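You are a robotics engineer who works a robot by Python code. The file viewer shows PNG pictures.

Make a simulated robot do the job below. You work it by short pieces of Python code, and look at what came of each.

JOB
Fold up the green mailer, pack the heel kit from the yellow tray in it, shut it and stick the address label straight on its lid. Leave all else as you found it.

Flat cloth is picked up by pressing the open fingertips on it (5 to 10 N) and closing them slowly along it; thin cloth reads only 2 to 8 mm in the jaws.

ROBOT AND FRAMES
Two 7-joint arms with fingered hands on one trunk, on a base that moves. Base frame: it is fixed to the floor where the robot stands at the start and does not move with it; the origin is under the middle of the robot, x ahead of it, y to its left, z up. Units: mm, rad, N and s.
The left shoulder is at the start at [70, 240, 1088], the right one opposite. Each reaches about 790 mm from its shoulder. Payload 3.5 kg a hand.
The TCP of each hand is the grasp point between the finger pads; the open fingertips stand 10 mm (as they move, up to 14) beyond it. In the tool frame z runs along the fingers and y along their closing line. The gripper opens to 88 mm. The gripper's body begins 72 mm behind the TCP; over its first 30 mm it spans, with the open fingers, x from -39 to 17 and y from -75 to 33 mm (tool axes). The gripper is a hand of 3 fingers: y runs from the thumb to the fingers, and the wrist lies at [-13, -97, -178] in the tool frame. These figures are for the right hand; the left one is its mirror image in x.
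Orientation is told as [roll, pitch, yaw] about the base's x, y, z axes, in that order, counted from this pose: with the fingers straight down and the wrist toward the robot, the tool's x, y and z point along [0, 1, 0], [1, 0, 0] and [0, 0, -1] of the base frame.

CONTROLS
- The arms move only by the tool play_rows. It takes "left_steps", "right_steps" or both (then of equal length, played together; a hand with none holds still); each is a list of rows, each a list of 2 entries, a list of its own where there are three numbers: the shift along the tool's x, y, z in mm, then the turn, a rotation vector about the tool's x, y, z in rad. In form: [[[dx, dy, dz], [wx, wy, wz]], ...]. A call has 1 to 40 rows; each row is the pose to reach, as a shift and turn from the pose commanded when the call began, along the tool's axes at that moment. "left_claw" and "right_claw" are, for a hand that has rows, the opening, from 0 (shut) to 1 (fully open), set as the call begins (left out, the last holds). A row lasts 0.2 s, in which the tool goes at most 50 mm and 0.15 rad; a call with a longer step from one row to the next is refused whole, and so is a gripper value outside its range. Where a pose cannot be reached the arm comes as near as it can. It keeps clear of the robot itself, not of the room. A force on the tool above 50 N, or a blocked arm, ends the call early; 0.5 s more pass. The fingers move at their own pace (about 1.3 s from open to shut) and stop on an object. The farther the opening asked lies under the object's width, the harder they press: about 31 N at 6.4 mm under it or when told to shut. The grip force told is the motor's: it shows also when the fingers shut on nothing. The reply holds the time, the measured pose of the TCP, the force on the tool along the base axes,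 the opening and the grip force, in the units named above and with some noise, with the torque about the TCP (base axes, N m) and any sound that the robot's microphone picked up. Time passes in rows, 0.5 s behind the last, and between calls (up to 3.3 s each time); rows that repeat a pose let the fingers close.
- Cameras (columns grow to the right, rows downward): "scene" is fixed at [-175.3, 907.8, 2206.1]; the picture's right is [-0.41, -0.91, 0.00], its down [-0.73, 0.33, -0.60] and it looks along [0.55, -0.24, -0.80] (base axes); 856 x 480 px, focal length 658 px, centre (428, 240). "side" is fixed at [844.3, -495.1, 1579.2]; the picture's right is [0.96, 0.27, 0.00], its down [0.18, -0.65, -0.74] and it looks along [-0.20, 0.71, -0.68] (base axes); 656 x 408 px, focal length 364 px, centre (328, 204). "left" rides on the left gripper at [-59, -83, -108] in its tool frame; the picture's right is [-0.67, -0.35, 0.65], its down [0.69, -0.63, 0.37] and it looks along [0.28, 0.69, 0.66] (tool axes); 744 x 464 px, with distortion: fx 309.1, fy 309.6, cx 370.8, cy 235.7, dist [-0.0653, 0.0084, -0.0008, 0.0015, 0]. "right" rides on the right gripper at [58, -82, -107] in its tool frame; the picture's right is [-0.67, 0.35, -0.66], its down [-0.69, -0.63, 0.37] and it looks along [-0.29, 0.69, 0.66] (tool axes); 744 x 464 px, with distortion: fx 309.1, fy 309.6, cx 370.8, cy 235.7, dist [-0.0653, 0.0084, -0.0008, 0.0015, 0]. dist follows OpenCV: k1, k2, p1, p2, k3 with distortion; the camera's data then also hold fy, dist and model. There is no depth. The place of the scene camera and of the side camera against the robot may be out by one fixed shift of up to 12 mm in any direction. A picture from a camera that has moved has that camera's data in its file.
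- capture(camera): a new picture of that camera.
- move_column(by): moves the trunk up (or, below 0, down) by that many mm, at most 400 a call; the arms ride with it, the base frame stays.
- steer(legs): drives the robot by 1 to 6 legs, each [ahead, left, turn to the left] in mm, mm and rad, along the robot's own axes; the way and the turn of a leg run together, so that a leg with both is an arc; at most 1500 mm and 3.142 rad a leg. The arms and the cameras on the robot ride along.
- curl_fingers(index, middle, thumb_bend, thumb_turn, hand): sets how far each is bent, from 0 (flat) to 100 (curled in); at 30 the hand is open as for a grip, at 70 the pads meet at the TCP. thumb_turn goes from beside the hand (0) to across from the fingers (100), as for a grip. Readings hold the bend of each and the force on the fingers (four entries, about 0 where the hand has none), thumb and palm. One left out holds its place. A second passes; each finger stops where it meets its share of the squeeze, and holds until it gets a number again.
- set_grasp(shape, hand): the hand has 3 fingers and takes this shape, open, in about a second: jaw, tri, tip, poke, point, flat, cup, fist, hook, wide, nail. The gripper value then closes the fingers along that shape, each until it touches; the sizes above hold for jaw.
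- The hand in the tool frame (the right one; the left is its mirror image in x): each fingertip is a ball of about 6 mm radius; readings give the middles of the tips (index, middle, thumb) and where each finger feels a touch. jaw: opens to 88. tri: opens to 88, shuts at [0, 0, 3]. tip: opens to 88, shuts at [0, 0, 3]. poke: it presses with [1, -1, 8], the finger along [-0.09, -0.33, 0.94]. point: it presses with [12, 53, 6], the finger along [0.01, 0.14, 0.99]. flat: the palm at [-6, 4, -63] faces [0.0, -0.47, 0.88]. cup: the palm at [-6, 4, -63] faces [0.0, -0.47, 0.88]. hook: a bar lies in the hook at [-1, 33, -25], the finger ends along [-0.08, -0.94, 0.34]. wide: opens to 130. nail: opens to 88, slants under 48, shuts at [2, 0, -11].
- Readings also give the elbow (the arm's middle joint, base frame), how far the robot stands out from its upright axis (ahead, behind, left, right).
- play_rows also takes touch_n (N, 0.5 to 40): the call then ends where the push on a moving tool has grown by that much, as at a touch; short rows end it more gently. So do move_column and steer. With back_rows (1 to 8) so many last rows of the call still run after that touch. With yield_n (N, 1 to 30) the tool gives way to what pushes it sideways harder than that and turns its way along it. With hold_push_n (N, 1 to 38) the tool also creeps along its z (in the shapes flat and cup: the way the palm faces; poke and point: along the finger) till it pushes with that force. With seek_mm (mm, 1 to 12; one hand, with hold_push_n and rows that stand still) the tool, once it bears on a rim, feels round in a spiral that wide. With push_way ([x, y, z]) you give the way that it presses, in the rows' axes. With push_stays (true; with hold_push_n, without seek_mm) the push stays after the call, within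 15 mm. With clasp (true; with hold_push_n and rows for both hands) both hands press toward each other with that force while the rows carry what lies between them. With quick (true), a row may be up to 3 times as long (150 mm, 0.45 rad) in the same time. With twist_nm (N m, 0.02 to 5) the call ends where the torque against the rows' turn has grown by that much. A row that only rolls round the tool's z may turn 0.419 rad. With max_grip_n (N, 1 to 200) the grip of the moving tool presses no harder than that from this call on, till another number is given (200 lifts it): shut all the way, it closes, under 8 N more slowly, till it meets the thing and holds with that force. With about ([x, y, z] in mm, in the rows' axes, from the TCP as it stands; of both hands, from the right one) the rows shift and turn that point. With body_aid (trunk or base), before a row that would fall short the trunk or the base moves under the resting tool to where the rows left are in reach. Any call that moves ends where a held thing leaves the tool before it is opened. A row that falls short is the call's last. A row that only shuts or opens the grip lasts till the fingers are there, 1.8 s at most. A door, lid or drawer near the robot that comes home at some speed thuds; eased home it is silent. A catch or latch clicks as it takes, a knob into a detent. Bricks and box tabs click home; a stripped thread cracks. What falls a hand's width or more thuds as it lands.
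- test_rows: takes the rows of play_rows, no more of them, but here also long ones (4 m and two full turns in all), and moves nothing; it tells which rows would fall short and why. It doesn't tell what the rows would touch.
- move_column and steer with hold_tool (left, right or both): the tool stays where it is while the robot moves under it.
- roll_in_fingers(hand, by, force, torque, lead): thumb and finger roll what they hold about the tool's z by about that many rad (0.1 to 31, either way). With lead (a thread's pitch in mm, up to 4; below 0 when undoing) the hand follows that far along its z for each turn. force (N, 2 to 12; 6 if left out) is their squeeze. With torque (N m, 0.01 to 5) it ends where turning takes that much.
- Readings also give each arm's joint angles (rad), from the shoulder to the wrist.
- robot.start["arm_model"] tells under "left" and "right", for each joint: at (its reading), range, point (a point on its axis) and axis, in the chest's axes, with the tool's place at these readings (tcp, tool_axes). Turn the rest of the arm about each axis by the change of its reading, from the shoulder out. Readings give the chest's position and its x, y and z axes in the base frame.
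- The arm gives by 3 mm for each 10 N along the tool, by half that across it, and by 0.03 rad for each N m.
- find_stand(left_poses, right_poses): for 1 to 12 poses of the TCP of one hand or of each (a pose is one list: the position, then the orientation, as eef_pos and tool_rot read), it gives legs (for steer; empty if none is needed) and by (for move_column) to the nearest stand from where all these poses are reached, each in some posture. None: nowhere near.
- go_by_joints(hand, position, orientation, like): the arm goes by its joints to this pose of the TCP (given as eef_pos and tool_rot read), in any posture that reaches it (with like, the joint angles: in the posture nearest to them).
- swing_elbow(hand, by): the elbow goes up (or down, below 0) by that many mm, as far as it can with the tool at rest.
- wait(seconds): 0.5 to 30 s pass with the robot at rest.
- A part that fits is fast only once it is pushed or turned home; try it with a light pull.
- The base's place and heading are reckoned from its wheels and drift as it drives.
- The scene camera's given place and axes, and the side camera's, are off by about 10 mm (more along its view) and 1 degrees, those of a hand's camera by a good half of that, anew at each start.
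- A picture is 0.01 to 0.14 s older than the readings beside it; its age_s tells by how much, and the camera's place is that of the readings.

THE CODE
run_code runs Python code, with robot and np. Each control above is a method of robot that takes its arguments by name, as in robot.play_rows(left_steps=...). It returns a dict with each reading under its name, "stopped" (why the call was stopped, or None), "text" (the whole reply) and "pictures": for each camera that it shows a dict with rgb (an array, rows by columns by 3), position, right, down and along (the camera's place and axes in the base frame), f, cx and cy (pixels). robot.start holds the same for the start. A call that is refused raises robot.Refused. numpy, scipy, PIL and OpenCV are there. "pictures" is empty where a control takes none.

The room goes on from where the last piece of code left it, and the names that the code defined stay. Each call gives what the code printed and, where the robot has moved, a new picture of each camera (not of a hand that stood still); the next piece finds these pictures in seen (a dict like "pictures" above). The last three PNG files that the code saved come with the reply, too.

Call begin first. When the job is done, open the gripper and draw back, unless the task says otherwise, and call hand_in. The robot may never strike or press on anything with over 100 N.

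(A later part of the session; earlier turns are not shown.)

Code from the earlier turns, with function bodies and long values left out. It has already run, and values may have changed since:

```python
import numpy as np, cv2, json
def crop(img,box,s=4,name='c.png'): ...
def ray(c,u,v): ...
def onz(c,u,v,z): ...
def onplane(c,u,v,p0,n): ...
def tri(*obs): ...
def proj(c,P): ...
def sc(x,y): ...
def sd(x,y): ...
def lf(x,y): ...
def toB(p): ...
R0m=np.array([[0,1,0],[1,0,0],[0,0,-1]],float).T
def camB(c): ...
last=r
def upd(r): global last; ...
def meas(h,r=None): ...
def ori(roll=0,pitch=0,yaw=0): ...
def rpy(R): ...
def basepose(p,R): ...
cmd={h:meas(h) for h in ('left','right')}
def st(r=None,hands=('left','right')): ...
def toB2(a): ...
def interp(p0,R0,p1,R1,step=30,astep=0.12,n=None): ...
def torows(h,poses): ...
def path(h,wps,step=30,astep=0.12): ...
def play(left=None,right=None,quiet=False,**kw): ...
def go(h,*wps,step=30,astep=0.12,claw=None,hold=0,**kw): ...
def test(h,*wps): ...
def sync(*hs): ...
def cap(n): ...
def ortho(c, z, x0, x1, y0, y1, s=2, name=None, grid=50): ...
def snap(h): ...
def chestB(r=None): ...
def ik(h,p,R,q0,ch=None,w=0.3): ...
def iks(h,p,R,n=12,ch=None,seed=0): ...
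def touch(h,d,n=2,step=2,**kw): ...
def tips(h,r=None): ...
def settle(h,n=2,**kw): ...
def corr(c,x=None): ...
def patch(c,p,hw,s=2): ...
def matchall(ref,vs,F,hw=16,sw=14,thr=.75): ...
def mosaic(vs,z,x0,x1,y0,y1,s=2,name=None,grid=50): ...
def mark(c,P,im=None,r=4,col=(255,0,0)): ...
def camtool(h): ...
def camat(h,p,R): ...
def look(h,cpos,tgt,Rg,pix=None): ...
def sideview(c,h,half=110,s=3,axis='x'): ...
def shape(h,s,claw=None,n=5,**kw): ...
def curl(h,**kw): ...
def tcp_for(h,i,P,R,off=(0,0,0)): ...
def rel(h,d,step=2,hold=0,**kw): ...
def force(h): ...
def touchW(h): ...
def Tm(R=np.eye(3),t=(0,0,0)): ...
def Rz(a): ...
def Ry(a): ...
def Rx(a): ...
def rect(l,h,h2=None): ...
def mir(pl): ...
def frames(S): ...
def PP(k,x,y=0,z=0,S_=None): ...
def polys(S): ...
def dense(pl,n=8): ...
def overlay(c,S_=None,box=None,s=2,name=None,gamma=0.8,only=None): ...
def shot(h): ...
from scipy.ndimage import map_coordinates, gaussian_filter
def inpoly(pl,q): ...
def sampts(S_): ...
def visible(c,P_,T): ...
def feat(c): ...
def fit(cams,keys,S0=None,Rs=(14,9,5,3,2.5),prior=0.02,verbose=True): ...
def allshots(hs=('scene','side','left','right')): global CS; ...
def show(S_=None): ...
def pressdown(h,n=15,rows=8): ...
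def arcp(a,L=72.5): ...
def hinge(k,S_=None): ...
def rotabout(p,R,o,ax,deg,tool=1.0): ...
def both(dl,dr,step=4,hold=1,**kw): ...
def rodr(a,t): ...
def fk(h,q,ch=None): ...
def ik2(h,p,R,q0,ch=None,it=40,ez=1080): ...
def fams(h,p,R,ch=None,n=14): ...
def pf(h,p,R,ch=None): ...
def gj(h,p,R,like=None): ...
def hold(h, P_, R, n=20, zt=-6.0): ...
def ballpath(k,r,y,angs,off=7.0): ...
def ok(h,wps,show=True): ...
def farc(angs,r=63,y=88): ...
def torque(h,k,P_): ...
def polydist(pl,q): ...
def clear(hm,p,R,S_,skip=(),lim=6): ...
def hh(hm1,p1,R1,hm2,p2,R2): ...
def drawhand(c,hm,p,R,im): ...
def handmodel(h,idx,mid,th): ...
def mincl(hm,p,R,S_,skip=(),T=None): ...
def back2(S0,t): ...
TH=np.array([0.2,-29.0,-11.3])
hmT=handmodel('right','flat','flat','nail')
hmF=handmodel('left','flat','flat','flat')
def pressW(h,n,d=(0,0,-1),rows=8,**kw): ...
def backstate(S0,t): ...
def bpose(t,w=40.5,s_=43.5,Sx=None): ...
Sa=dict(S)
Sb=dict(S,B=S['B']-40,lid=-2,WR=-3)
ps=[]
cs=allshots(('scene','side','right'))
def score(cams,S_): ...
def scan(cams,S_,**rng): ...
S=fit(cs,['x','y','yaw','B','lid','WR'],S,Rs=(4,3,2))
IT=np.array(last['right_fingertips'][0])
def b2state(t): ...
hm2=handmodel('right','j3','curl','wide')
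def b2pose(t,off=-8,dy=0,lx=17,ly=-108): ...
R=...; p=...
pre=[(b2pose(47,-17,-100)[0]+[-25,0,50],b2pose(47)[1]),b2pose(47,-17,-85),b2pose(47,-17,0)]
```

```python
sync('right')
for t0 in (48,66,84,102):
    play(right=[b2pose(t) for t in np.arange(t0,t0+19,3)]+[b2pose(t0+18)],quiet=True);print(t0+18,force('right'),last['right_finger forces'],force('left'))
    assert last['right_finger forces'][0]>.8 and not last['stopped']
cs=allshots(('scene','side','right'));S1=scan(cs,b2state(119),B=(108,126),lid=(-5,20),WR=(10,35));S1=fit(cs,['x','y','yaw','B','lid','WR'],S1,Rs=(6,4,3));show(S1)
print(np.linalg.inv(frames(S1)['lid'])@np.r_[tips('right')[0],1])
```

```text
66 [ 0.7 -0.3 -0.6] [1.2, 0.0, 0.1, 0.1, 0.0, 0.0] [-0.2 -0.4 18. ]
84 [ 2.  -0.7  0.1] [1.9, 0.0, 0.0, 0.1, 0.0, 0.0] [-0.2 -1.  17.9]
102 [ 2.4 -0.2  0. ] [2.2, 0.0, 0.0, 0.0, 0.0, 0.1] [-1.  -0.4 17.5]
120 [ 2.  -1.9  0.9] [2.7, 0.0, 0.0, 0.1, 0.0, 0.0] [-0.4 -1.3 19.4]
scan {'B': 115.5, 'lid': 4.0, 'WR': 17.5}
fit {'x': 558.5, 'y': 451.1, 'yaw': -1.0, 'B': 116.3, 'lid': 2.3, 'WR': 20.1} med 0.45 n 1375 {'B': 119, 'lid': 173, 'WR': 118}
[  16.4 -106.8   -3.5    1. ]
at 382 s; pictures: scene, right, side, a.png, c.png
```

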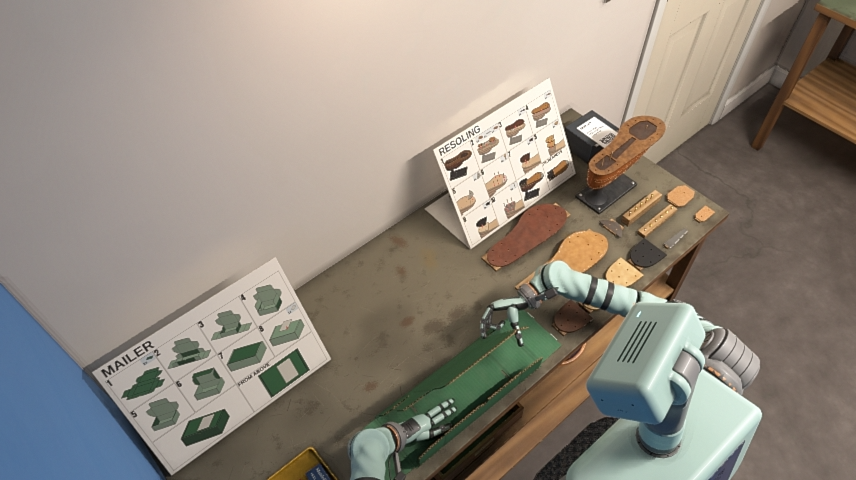

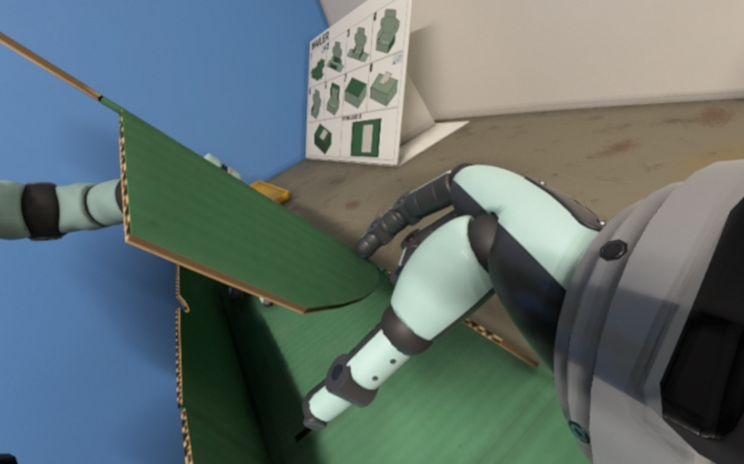

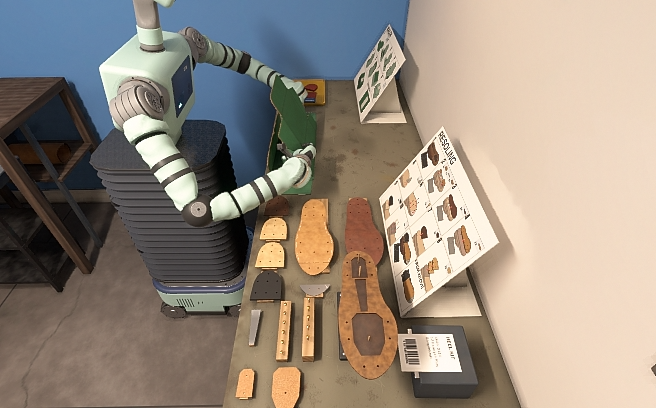

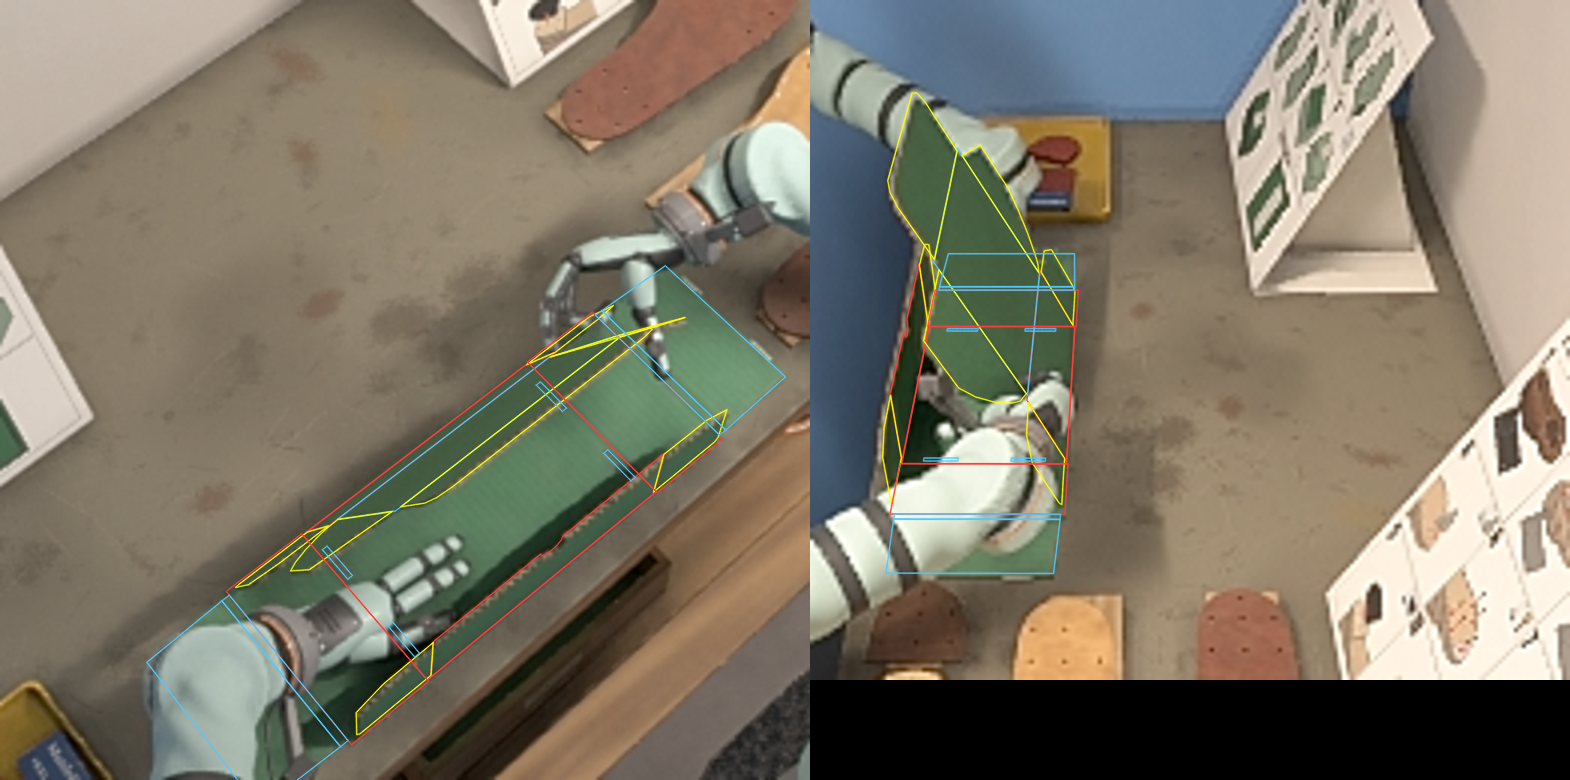

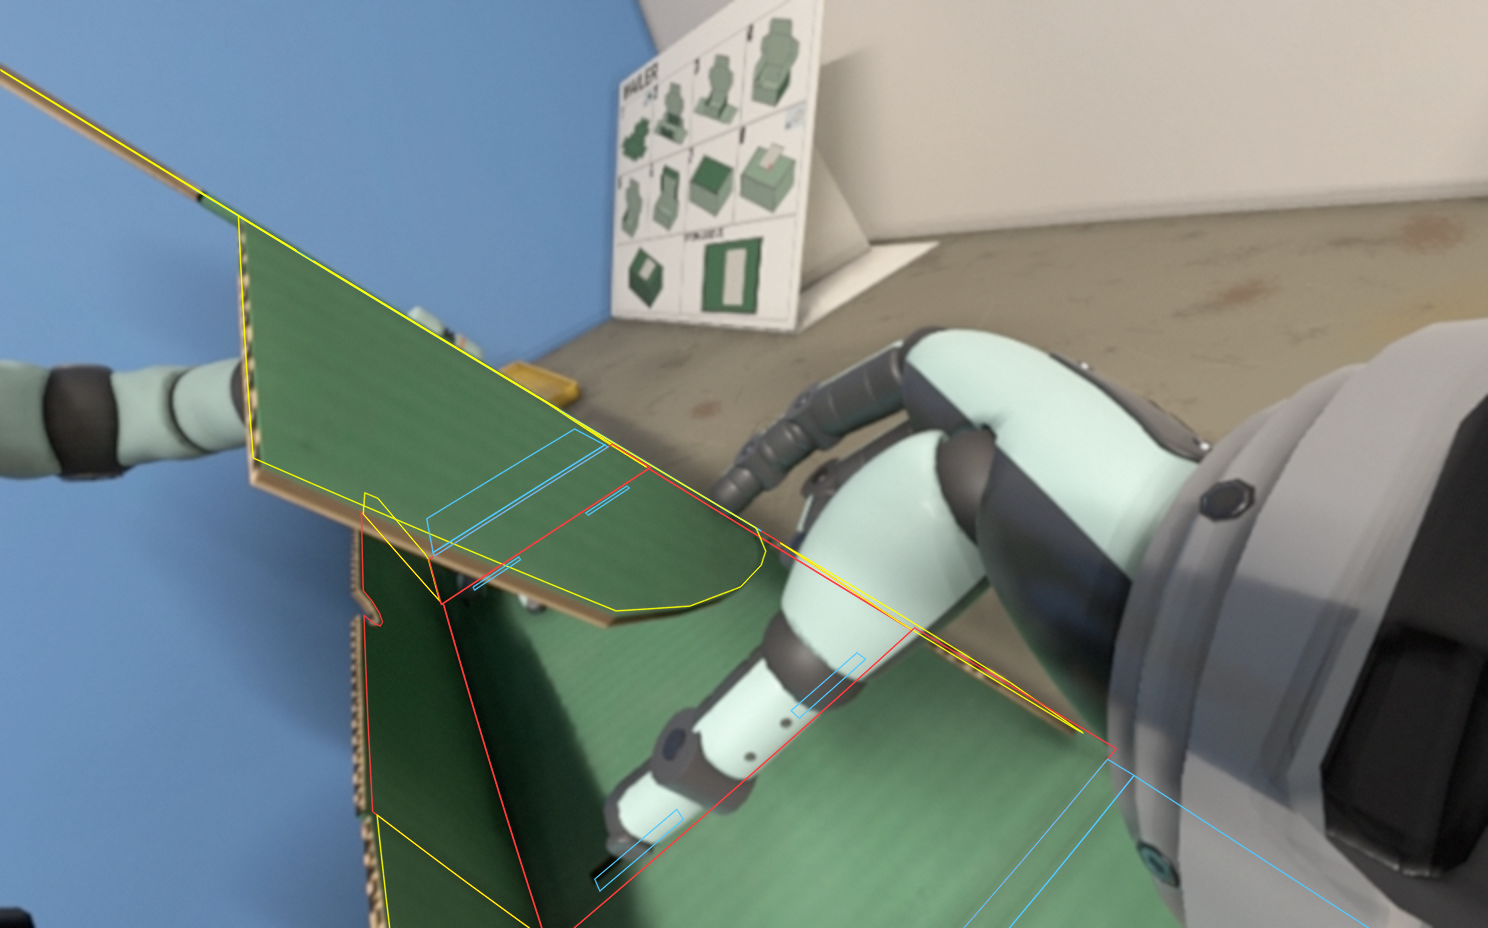

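```python
play(right=[b2pose(t) for t in (123,126,129,129,129)],quiet=True);print(force('right'),last['right_finger forces'],force('left'))
cs=allshots(('scene','side','right'));S1=fit(cs,['x','y','yaw','B','lid','WR'],dict(S1,B=126),Rs=(6,4,3))
play(right=[b2pose(t) for t in np.arange(126,79,-3)]+[b2pose(80)],quiet=True);print(force('right'),last['right_finger forces'])
cs=allshots(('scene','side','right'));S1=scan(cs,dict(S1,lid=-1),B=(78,98,1),lid=(-8,8,1));S1=fit(cs,['x','y','yaw','B','lid','WR','F'],S1,Rs=(6,4,3));show(S1)
```

```text
[ 2.6 -0.8  1.2] [2.6, 0.0, 0.0, 0.1, 0.0, 0.0] [-1.5 -0.7 18.4]
fit {'x': 559.2, 'y': 452.0, 'yaw': -0.6, 'B': 125.3, 'lid': 2.7, 'WR': 22.7} med 0.48 n 1312 {'B': 154, 'lid': 159, 'WR': 120}
[ 0.2  0.2 -0.1] [0.0, 0.0, 0.0, 0.0, 0.1, 0.1]
scan {'B': 85.0, 'lid': -1.0}
fit {'x': 557.7, 'y': 452.0, 'yaw': -0.8, 'B': 83.5, 'lid': 0.9, 'WR': 20.5, 'F': 89.9} med 0.44 n 1076 {'B': 64, 'lid': 88, 'WR': 111, 'F': 192}
at 387 s; pictures: scene, right, left, side, a.png, c.png
```

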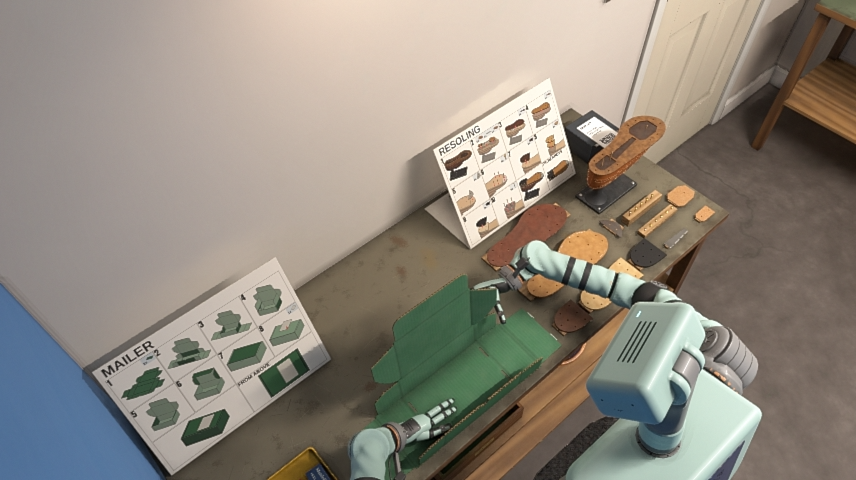

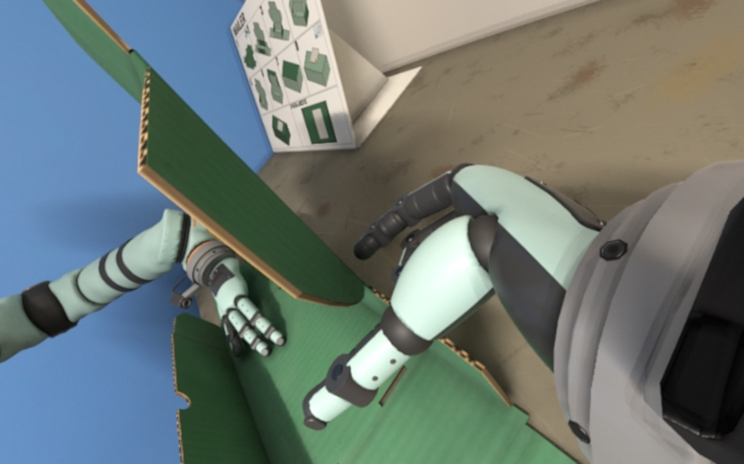

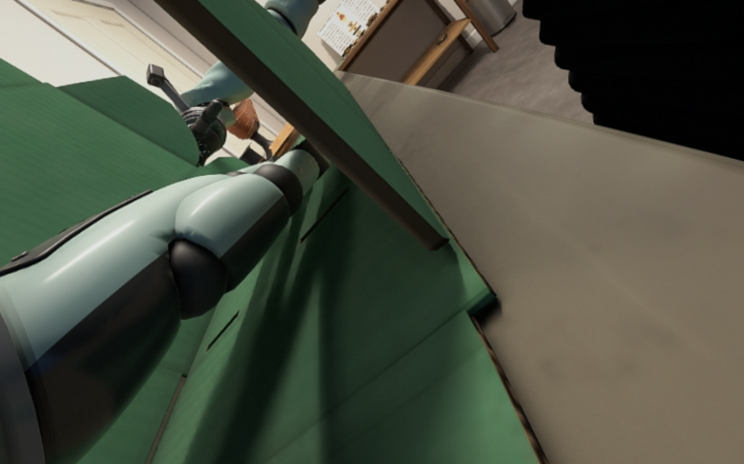

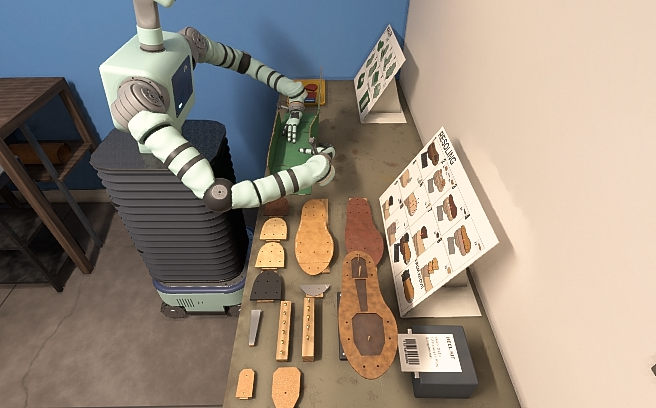

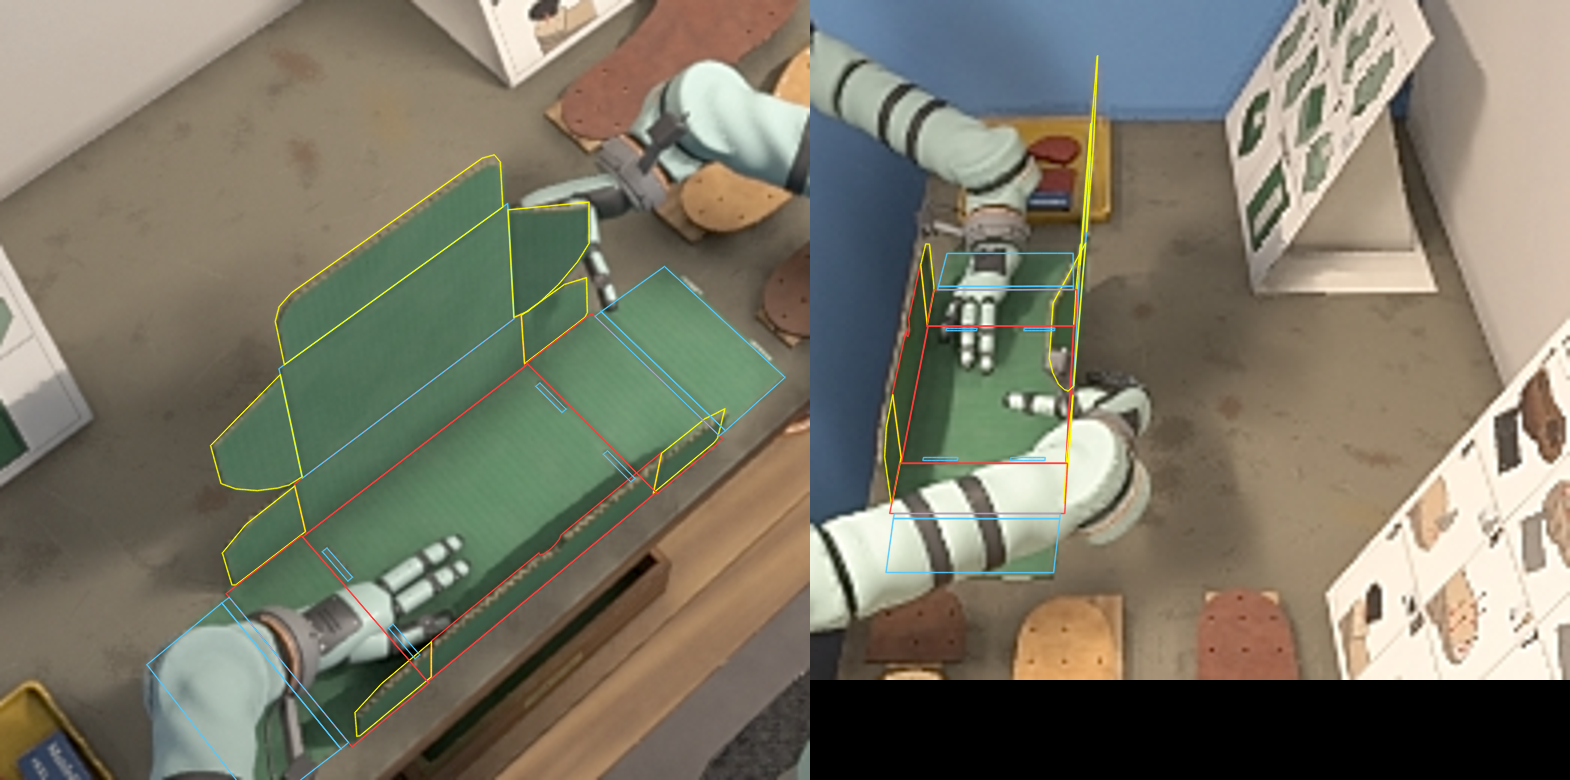

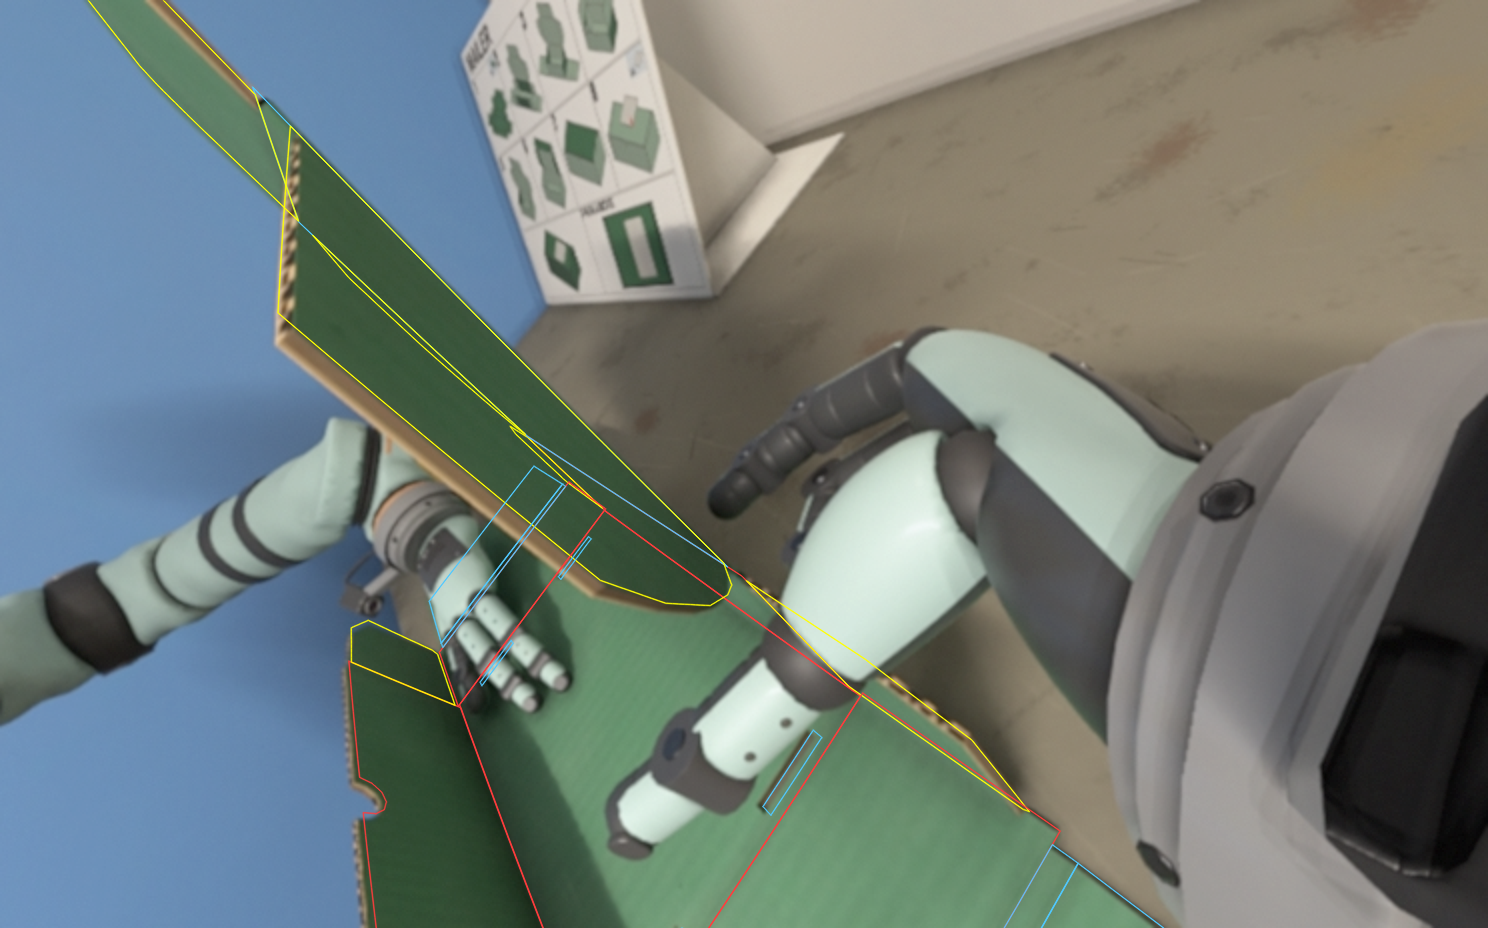

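```python
print(clear(hm2,*b2pose(136),dict(S1,B=132,lid=3),skip=('idxtip',)),clear(hmF,*meas('left'),dict(S1,B=133,lid=4),lim=10))
play(right=[b2pose(t) for t in list(np.arange(84,133,4))+[135.5]*3],quiet=True);print(force('right'),last['right_finger forces'],force('left'))
play(right=[b2pose(t) for t in np.arange(132,82,-3)]+[b2pose(83)],quiet=True);print(force('right'),last['right_finger forces'])
cs=allshots(('scene','side','right'));S1=scan(cs,dict(S1,lid=0),B=(82,98,1),lid=(-8,8,1));S=fit(cs,['x','y','yaw','B','lid','WR','F'],S1,Rs=(6,4,3))
```

```text
{'mid/BR': 4.3, 'idx/lid': 5.2, 'idx/WR': 5.2} {'midtip/base': -1.4, 'thtip/base': 5.5, 'idx/base': 7.3, 'th/base': 9.2, 'mid/base': 7.4, 'idxtip/base': -1.5, 'thtip/table': 7.2, 'midtip/table': 0.3, 'idx/table': 9.0, 'mid/table': 9.1, 'idxtip/table': 0.2}
[ 1.7 -0.5  1.4] [3.0, 0.0, 0.0, 0.0, 0.1, 0.0] [-0.8 -0.7 18.6]
[0.7 0.5 0.2] [0.1, 0.0, 0.0, 0.1, 0.1, 0.0]
scan {'B': 96.0, 'lid': 0.0}
fit {'x': 557.7, 'y': 451.8, 'yaw': -0.8, 'B': 93.9, 'lid': 3.3, 'WR': 19.7, 'F': 90.1} med 0.52 n 1343 {'B': 141, 'lid': 169, 'WR': 100, 'F': 184}
at 394 s; pictures: scene, right, side
```

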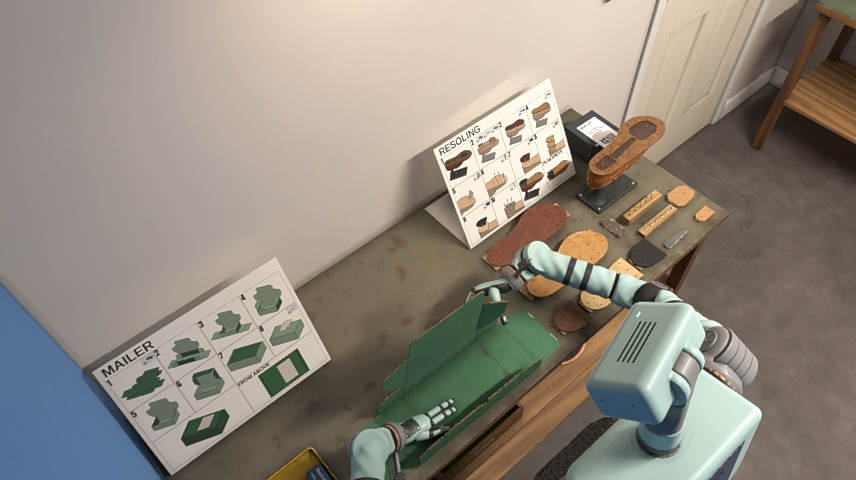

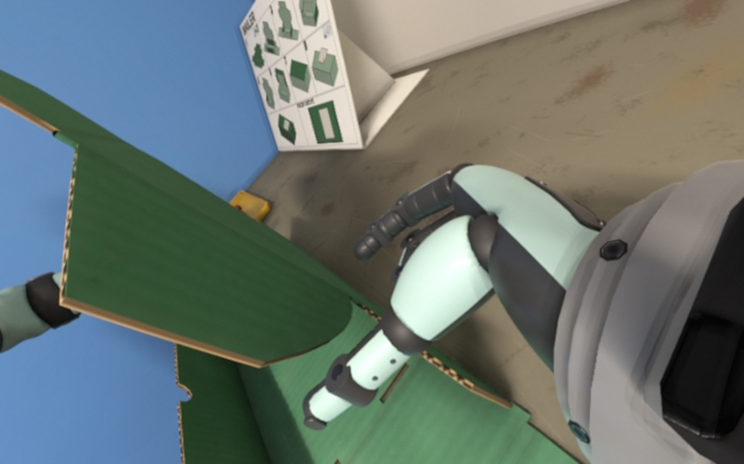

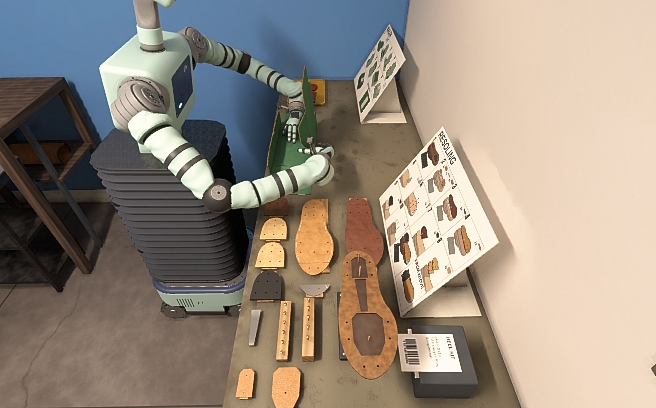

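```python
p,R=cmd['right'];go('right',(p+[0,-85,0],R),(p+[-40,-120,60],R),quiet=True,step=20)
w=[([560,230,960],ori(0,-20,15)),([540,270,950],ori(0,-50,0))]
assert ok('right',w);go('right',*w,hold=2)
shape('right','poke');settle('right',4);PK=np.array(last['right_fingertips'][0]);print(PK)
hmP=handmodel('right','shut','curl','poke');PK=np.array([1.5,0,2.3])
cs=allshots();S=fit(cs,['x','y','yaw','B','lid','WR','F','WL','T'],S,Rs=(6,4,3));show()
```

```text
right hand would fall short: row 2 (row 2: joint 4 at its end (1 is at the shoulder); short by 45.0 mm and 0.611 rad; another posture of the arm reaches the last pose; with body_aid the robot looks for a place from which the rows are in reach)
Traceback (most recent call last):
  File "code54", line 4, in <module>
    assert ok('right',w);go('right',*w,hold=2)
           ~~^^^^^^^^^^^
AssertionError
at 397 s; pictures: scene, right, side
```

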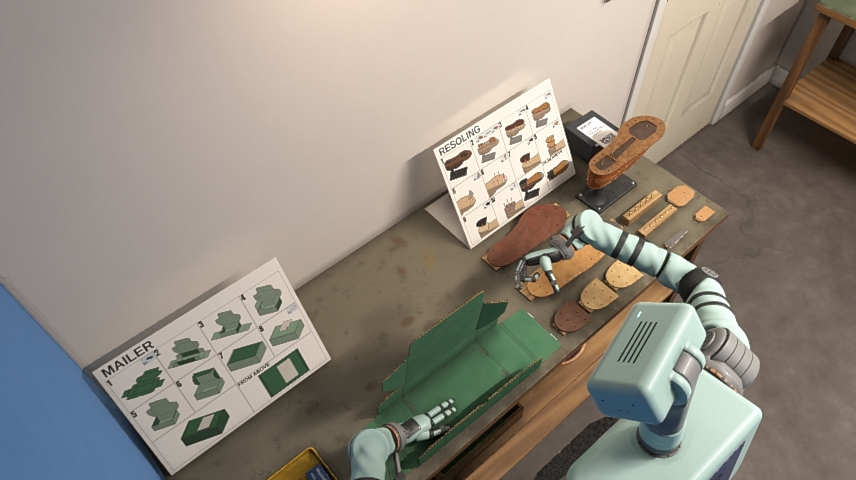

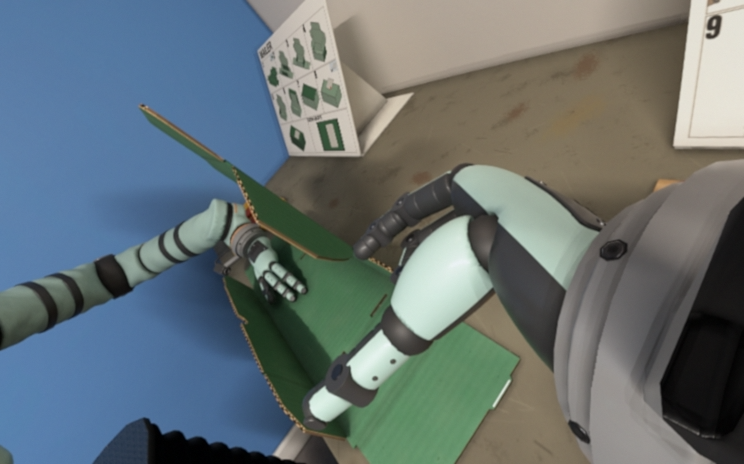

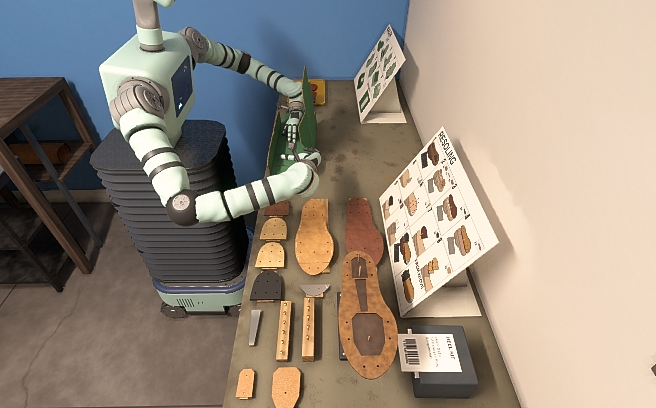

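```python
shape('right','poke');settle('right',4);print(last['right_fingertips'][0])
hmP=handmodel('right','shut','curl','poke');PK=np.array([1.5,0,2.3])
Rp=ori(0,-35,30)
def wstate(u): return dict(S,B=S['B']-30*u,lid=S['lid']-14*u,WR=S['WR']-50*u)
def wpose(u,off=7): return PP('WR',50,66,off,wstate(max(u,0)))-Rp@PK,Rp
q=last['right_joint angles']
for u,off in ((0,30),(0,7),(.5,7),(1,7)):
    p,R=wpose(u,off);q,e,mg,el=ik2('right',p,R,q);print(u,p,round(e),round(mg,2),clear(hmP,p,R,wstate(u),skip=('idxtip',)))
w=[([575,220,960],Rp),wpose(0,30)]
print(min(mincl(hmP,p,R,S) for p,R in path('right',w)))
assert ok('right',w+[wpose(1)]);go('right',*w,hold=2)
cs=allshots();S=fit(cs,['x','y','yaw','B','lid','WR','F','WL','T'],S,Rs=(6,4,3))
```

```text
[2.8, -0.7, 2.5]
0 [571.5 307.  937.3] 0 0.09 {'mid/WR': 3.9}
0 [592.9 298.9 940. ] 0 0.15 {'idx/WR': -1.6, 'mid/WR': -6.2, 'midtip/WR': -2.2}
0.5 [658.  292.3 940.6] 0 0.39 {'idx/WR': 2.5, 'mid/WR': -2.4}
1 [716.6 295.2 911.5] 0 0.67 {'idx/WR': 5.4}
3.9304654604717033
t=403.6 stopped=None robotB [110.  397.7  -0.1] out [498.0, 249.0, 540.0, 468.0] trunk [-205.0, 250.0]
  right p [574.8 308.4 937.6] rpy [ -0.2 -34.7  30.2] F [ 0.8 -0.5  0. ] open 0.0 gf 0.2 ff [0.0, 0.0, 0.1, 0.1, 0.1, 0.0] elb [289.7  -1.4 886.3]
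  >> right joints allow a turn about the tool's z of: [0.873, -6.109]
fit {'x': 558.3, 'y': 451.1, 'yaw': -0.8, 'B': 89.2, 'lid': 8.5, 'WR': 20.9, 'F': 86.7, 'WL': 9.1, 'T': 729.9} med 0.57 n 1368 {'B': 198, 'lid': 98, 'WR': 79, 'F': 193, 'WL': 15, 'T': 11}
at 404 s; pictures: scene, right, left, side
```

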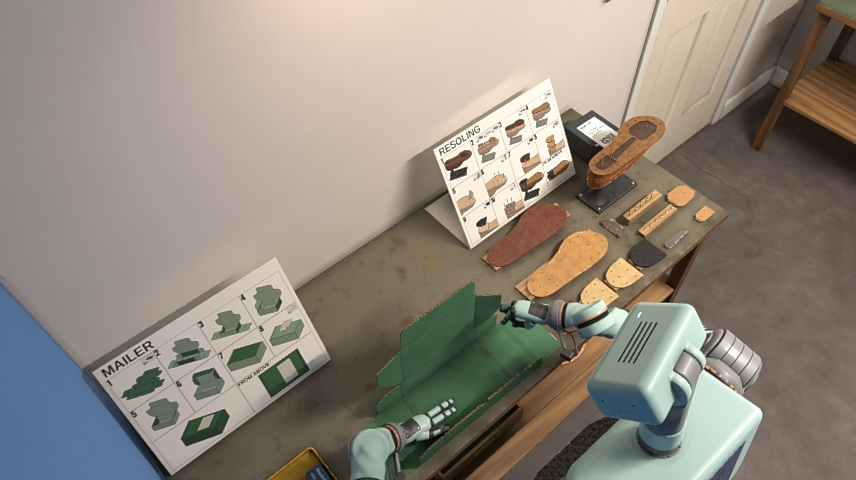

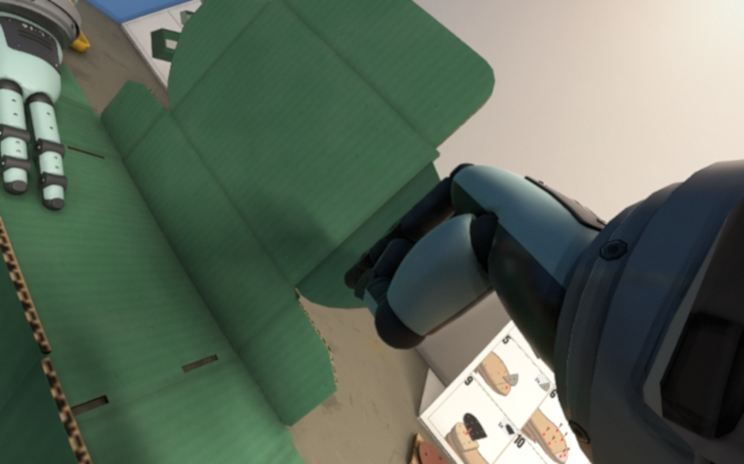

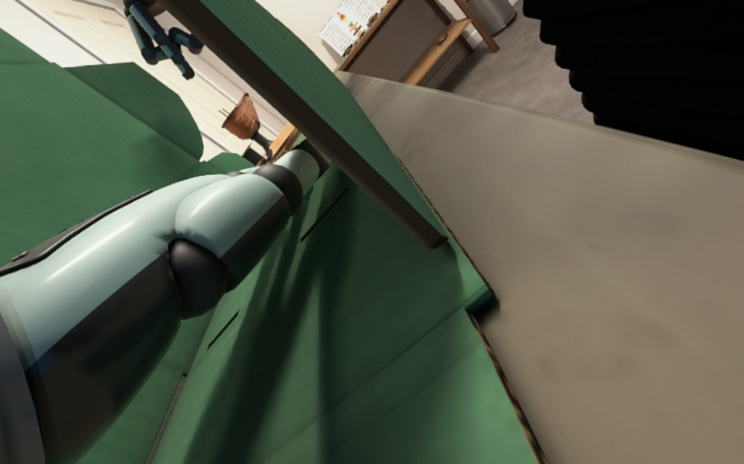

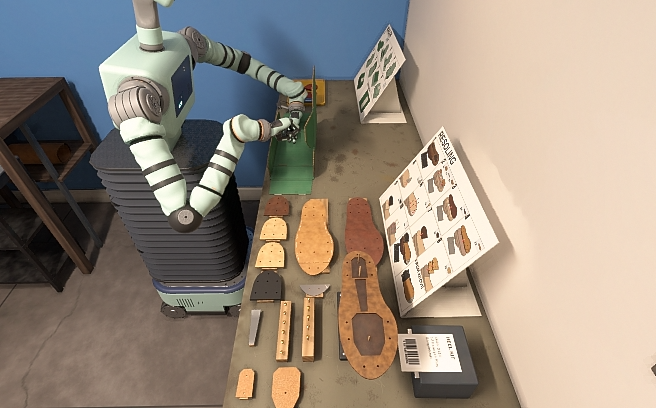

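```python
S.update(T=0,WL=0,lid=0)
def refitB():
    global S,cs
    cs=allshots();S=scan(cs,S,B=(82,98,1),lid=(-8,8,1),WR=(5,30,1),F=(80,94,1));S=fit(cs,['x','y','yaw','B','lid','WR','F'],S,Rs=(4,3,2),prior=.1)
refitB()
upd(robot.wait(seconds=20));refitB();show()
```

```text
scan {'B': 89.0, 'lid': 1.0, 'WR': 19.0, 'F': 86.0}
fit {'x': 558.3, 'y': 452.3, 'yaw': -0.7, 'B': 89.0, 'lid': 1.2, 'WR': 19.8, 'F': 86.4} med 0.5 n 1597 {'B': 191, 'lid': 173, 'WR': 156, 'F': 192}
scan {'B': 90.0, 'lid': 1.0, 'WR': 20.0, 'F': 85.0}
fit {'x': 557.3, 'y': 453.0, 'yaw': -0.8, 'B': 88.1, 'lid': 3.2, 'WR': 20.8, 'F': 85.9} med 0.54 n 1563 {'B': 200, 'lid': 164, 'WR': 162, 'F': 184}
at 424 s; pictures: scene, left, side, a.png, b.png, c.png
```

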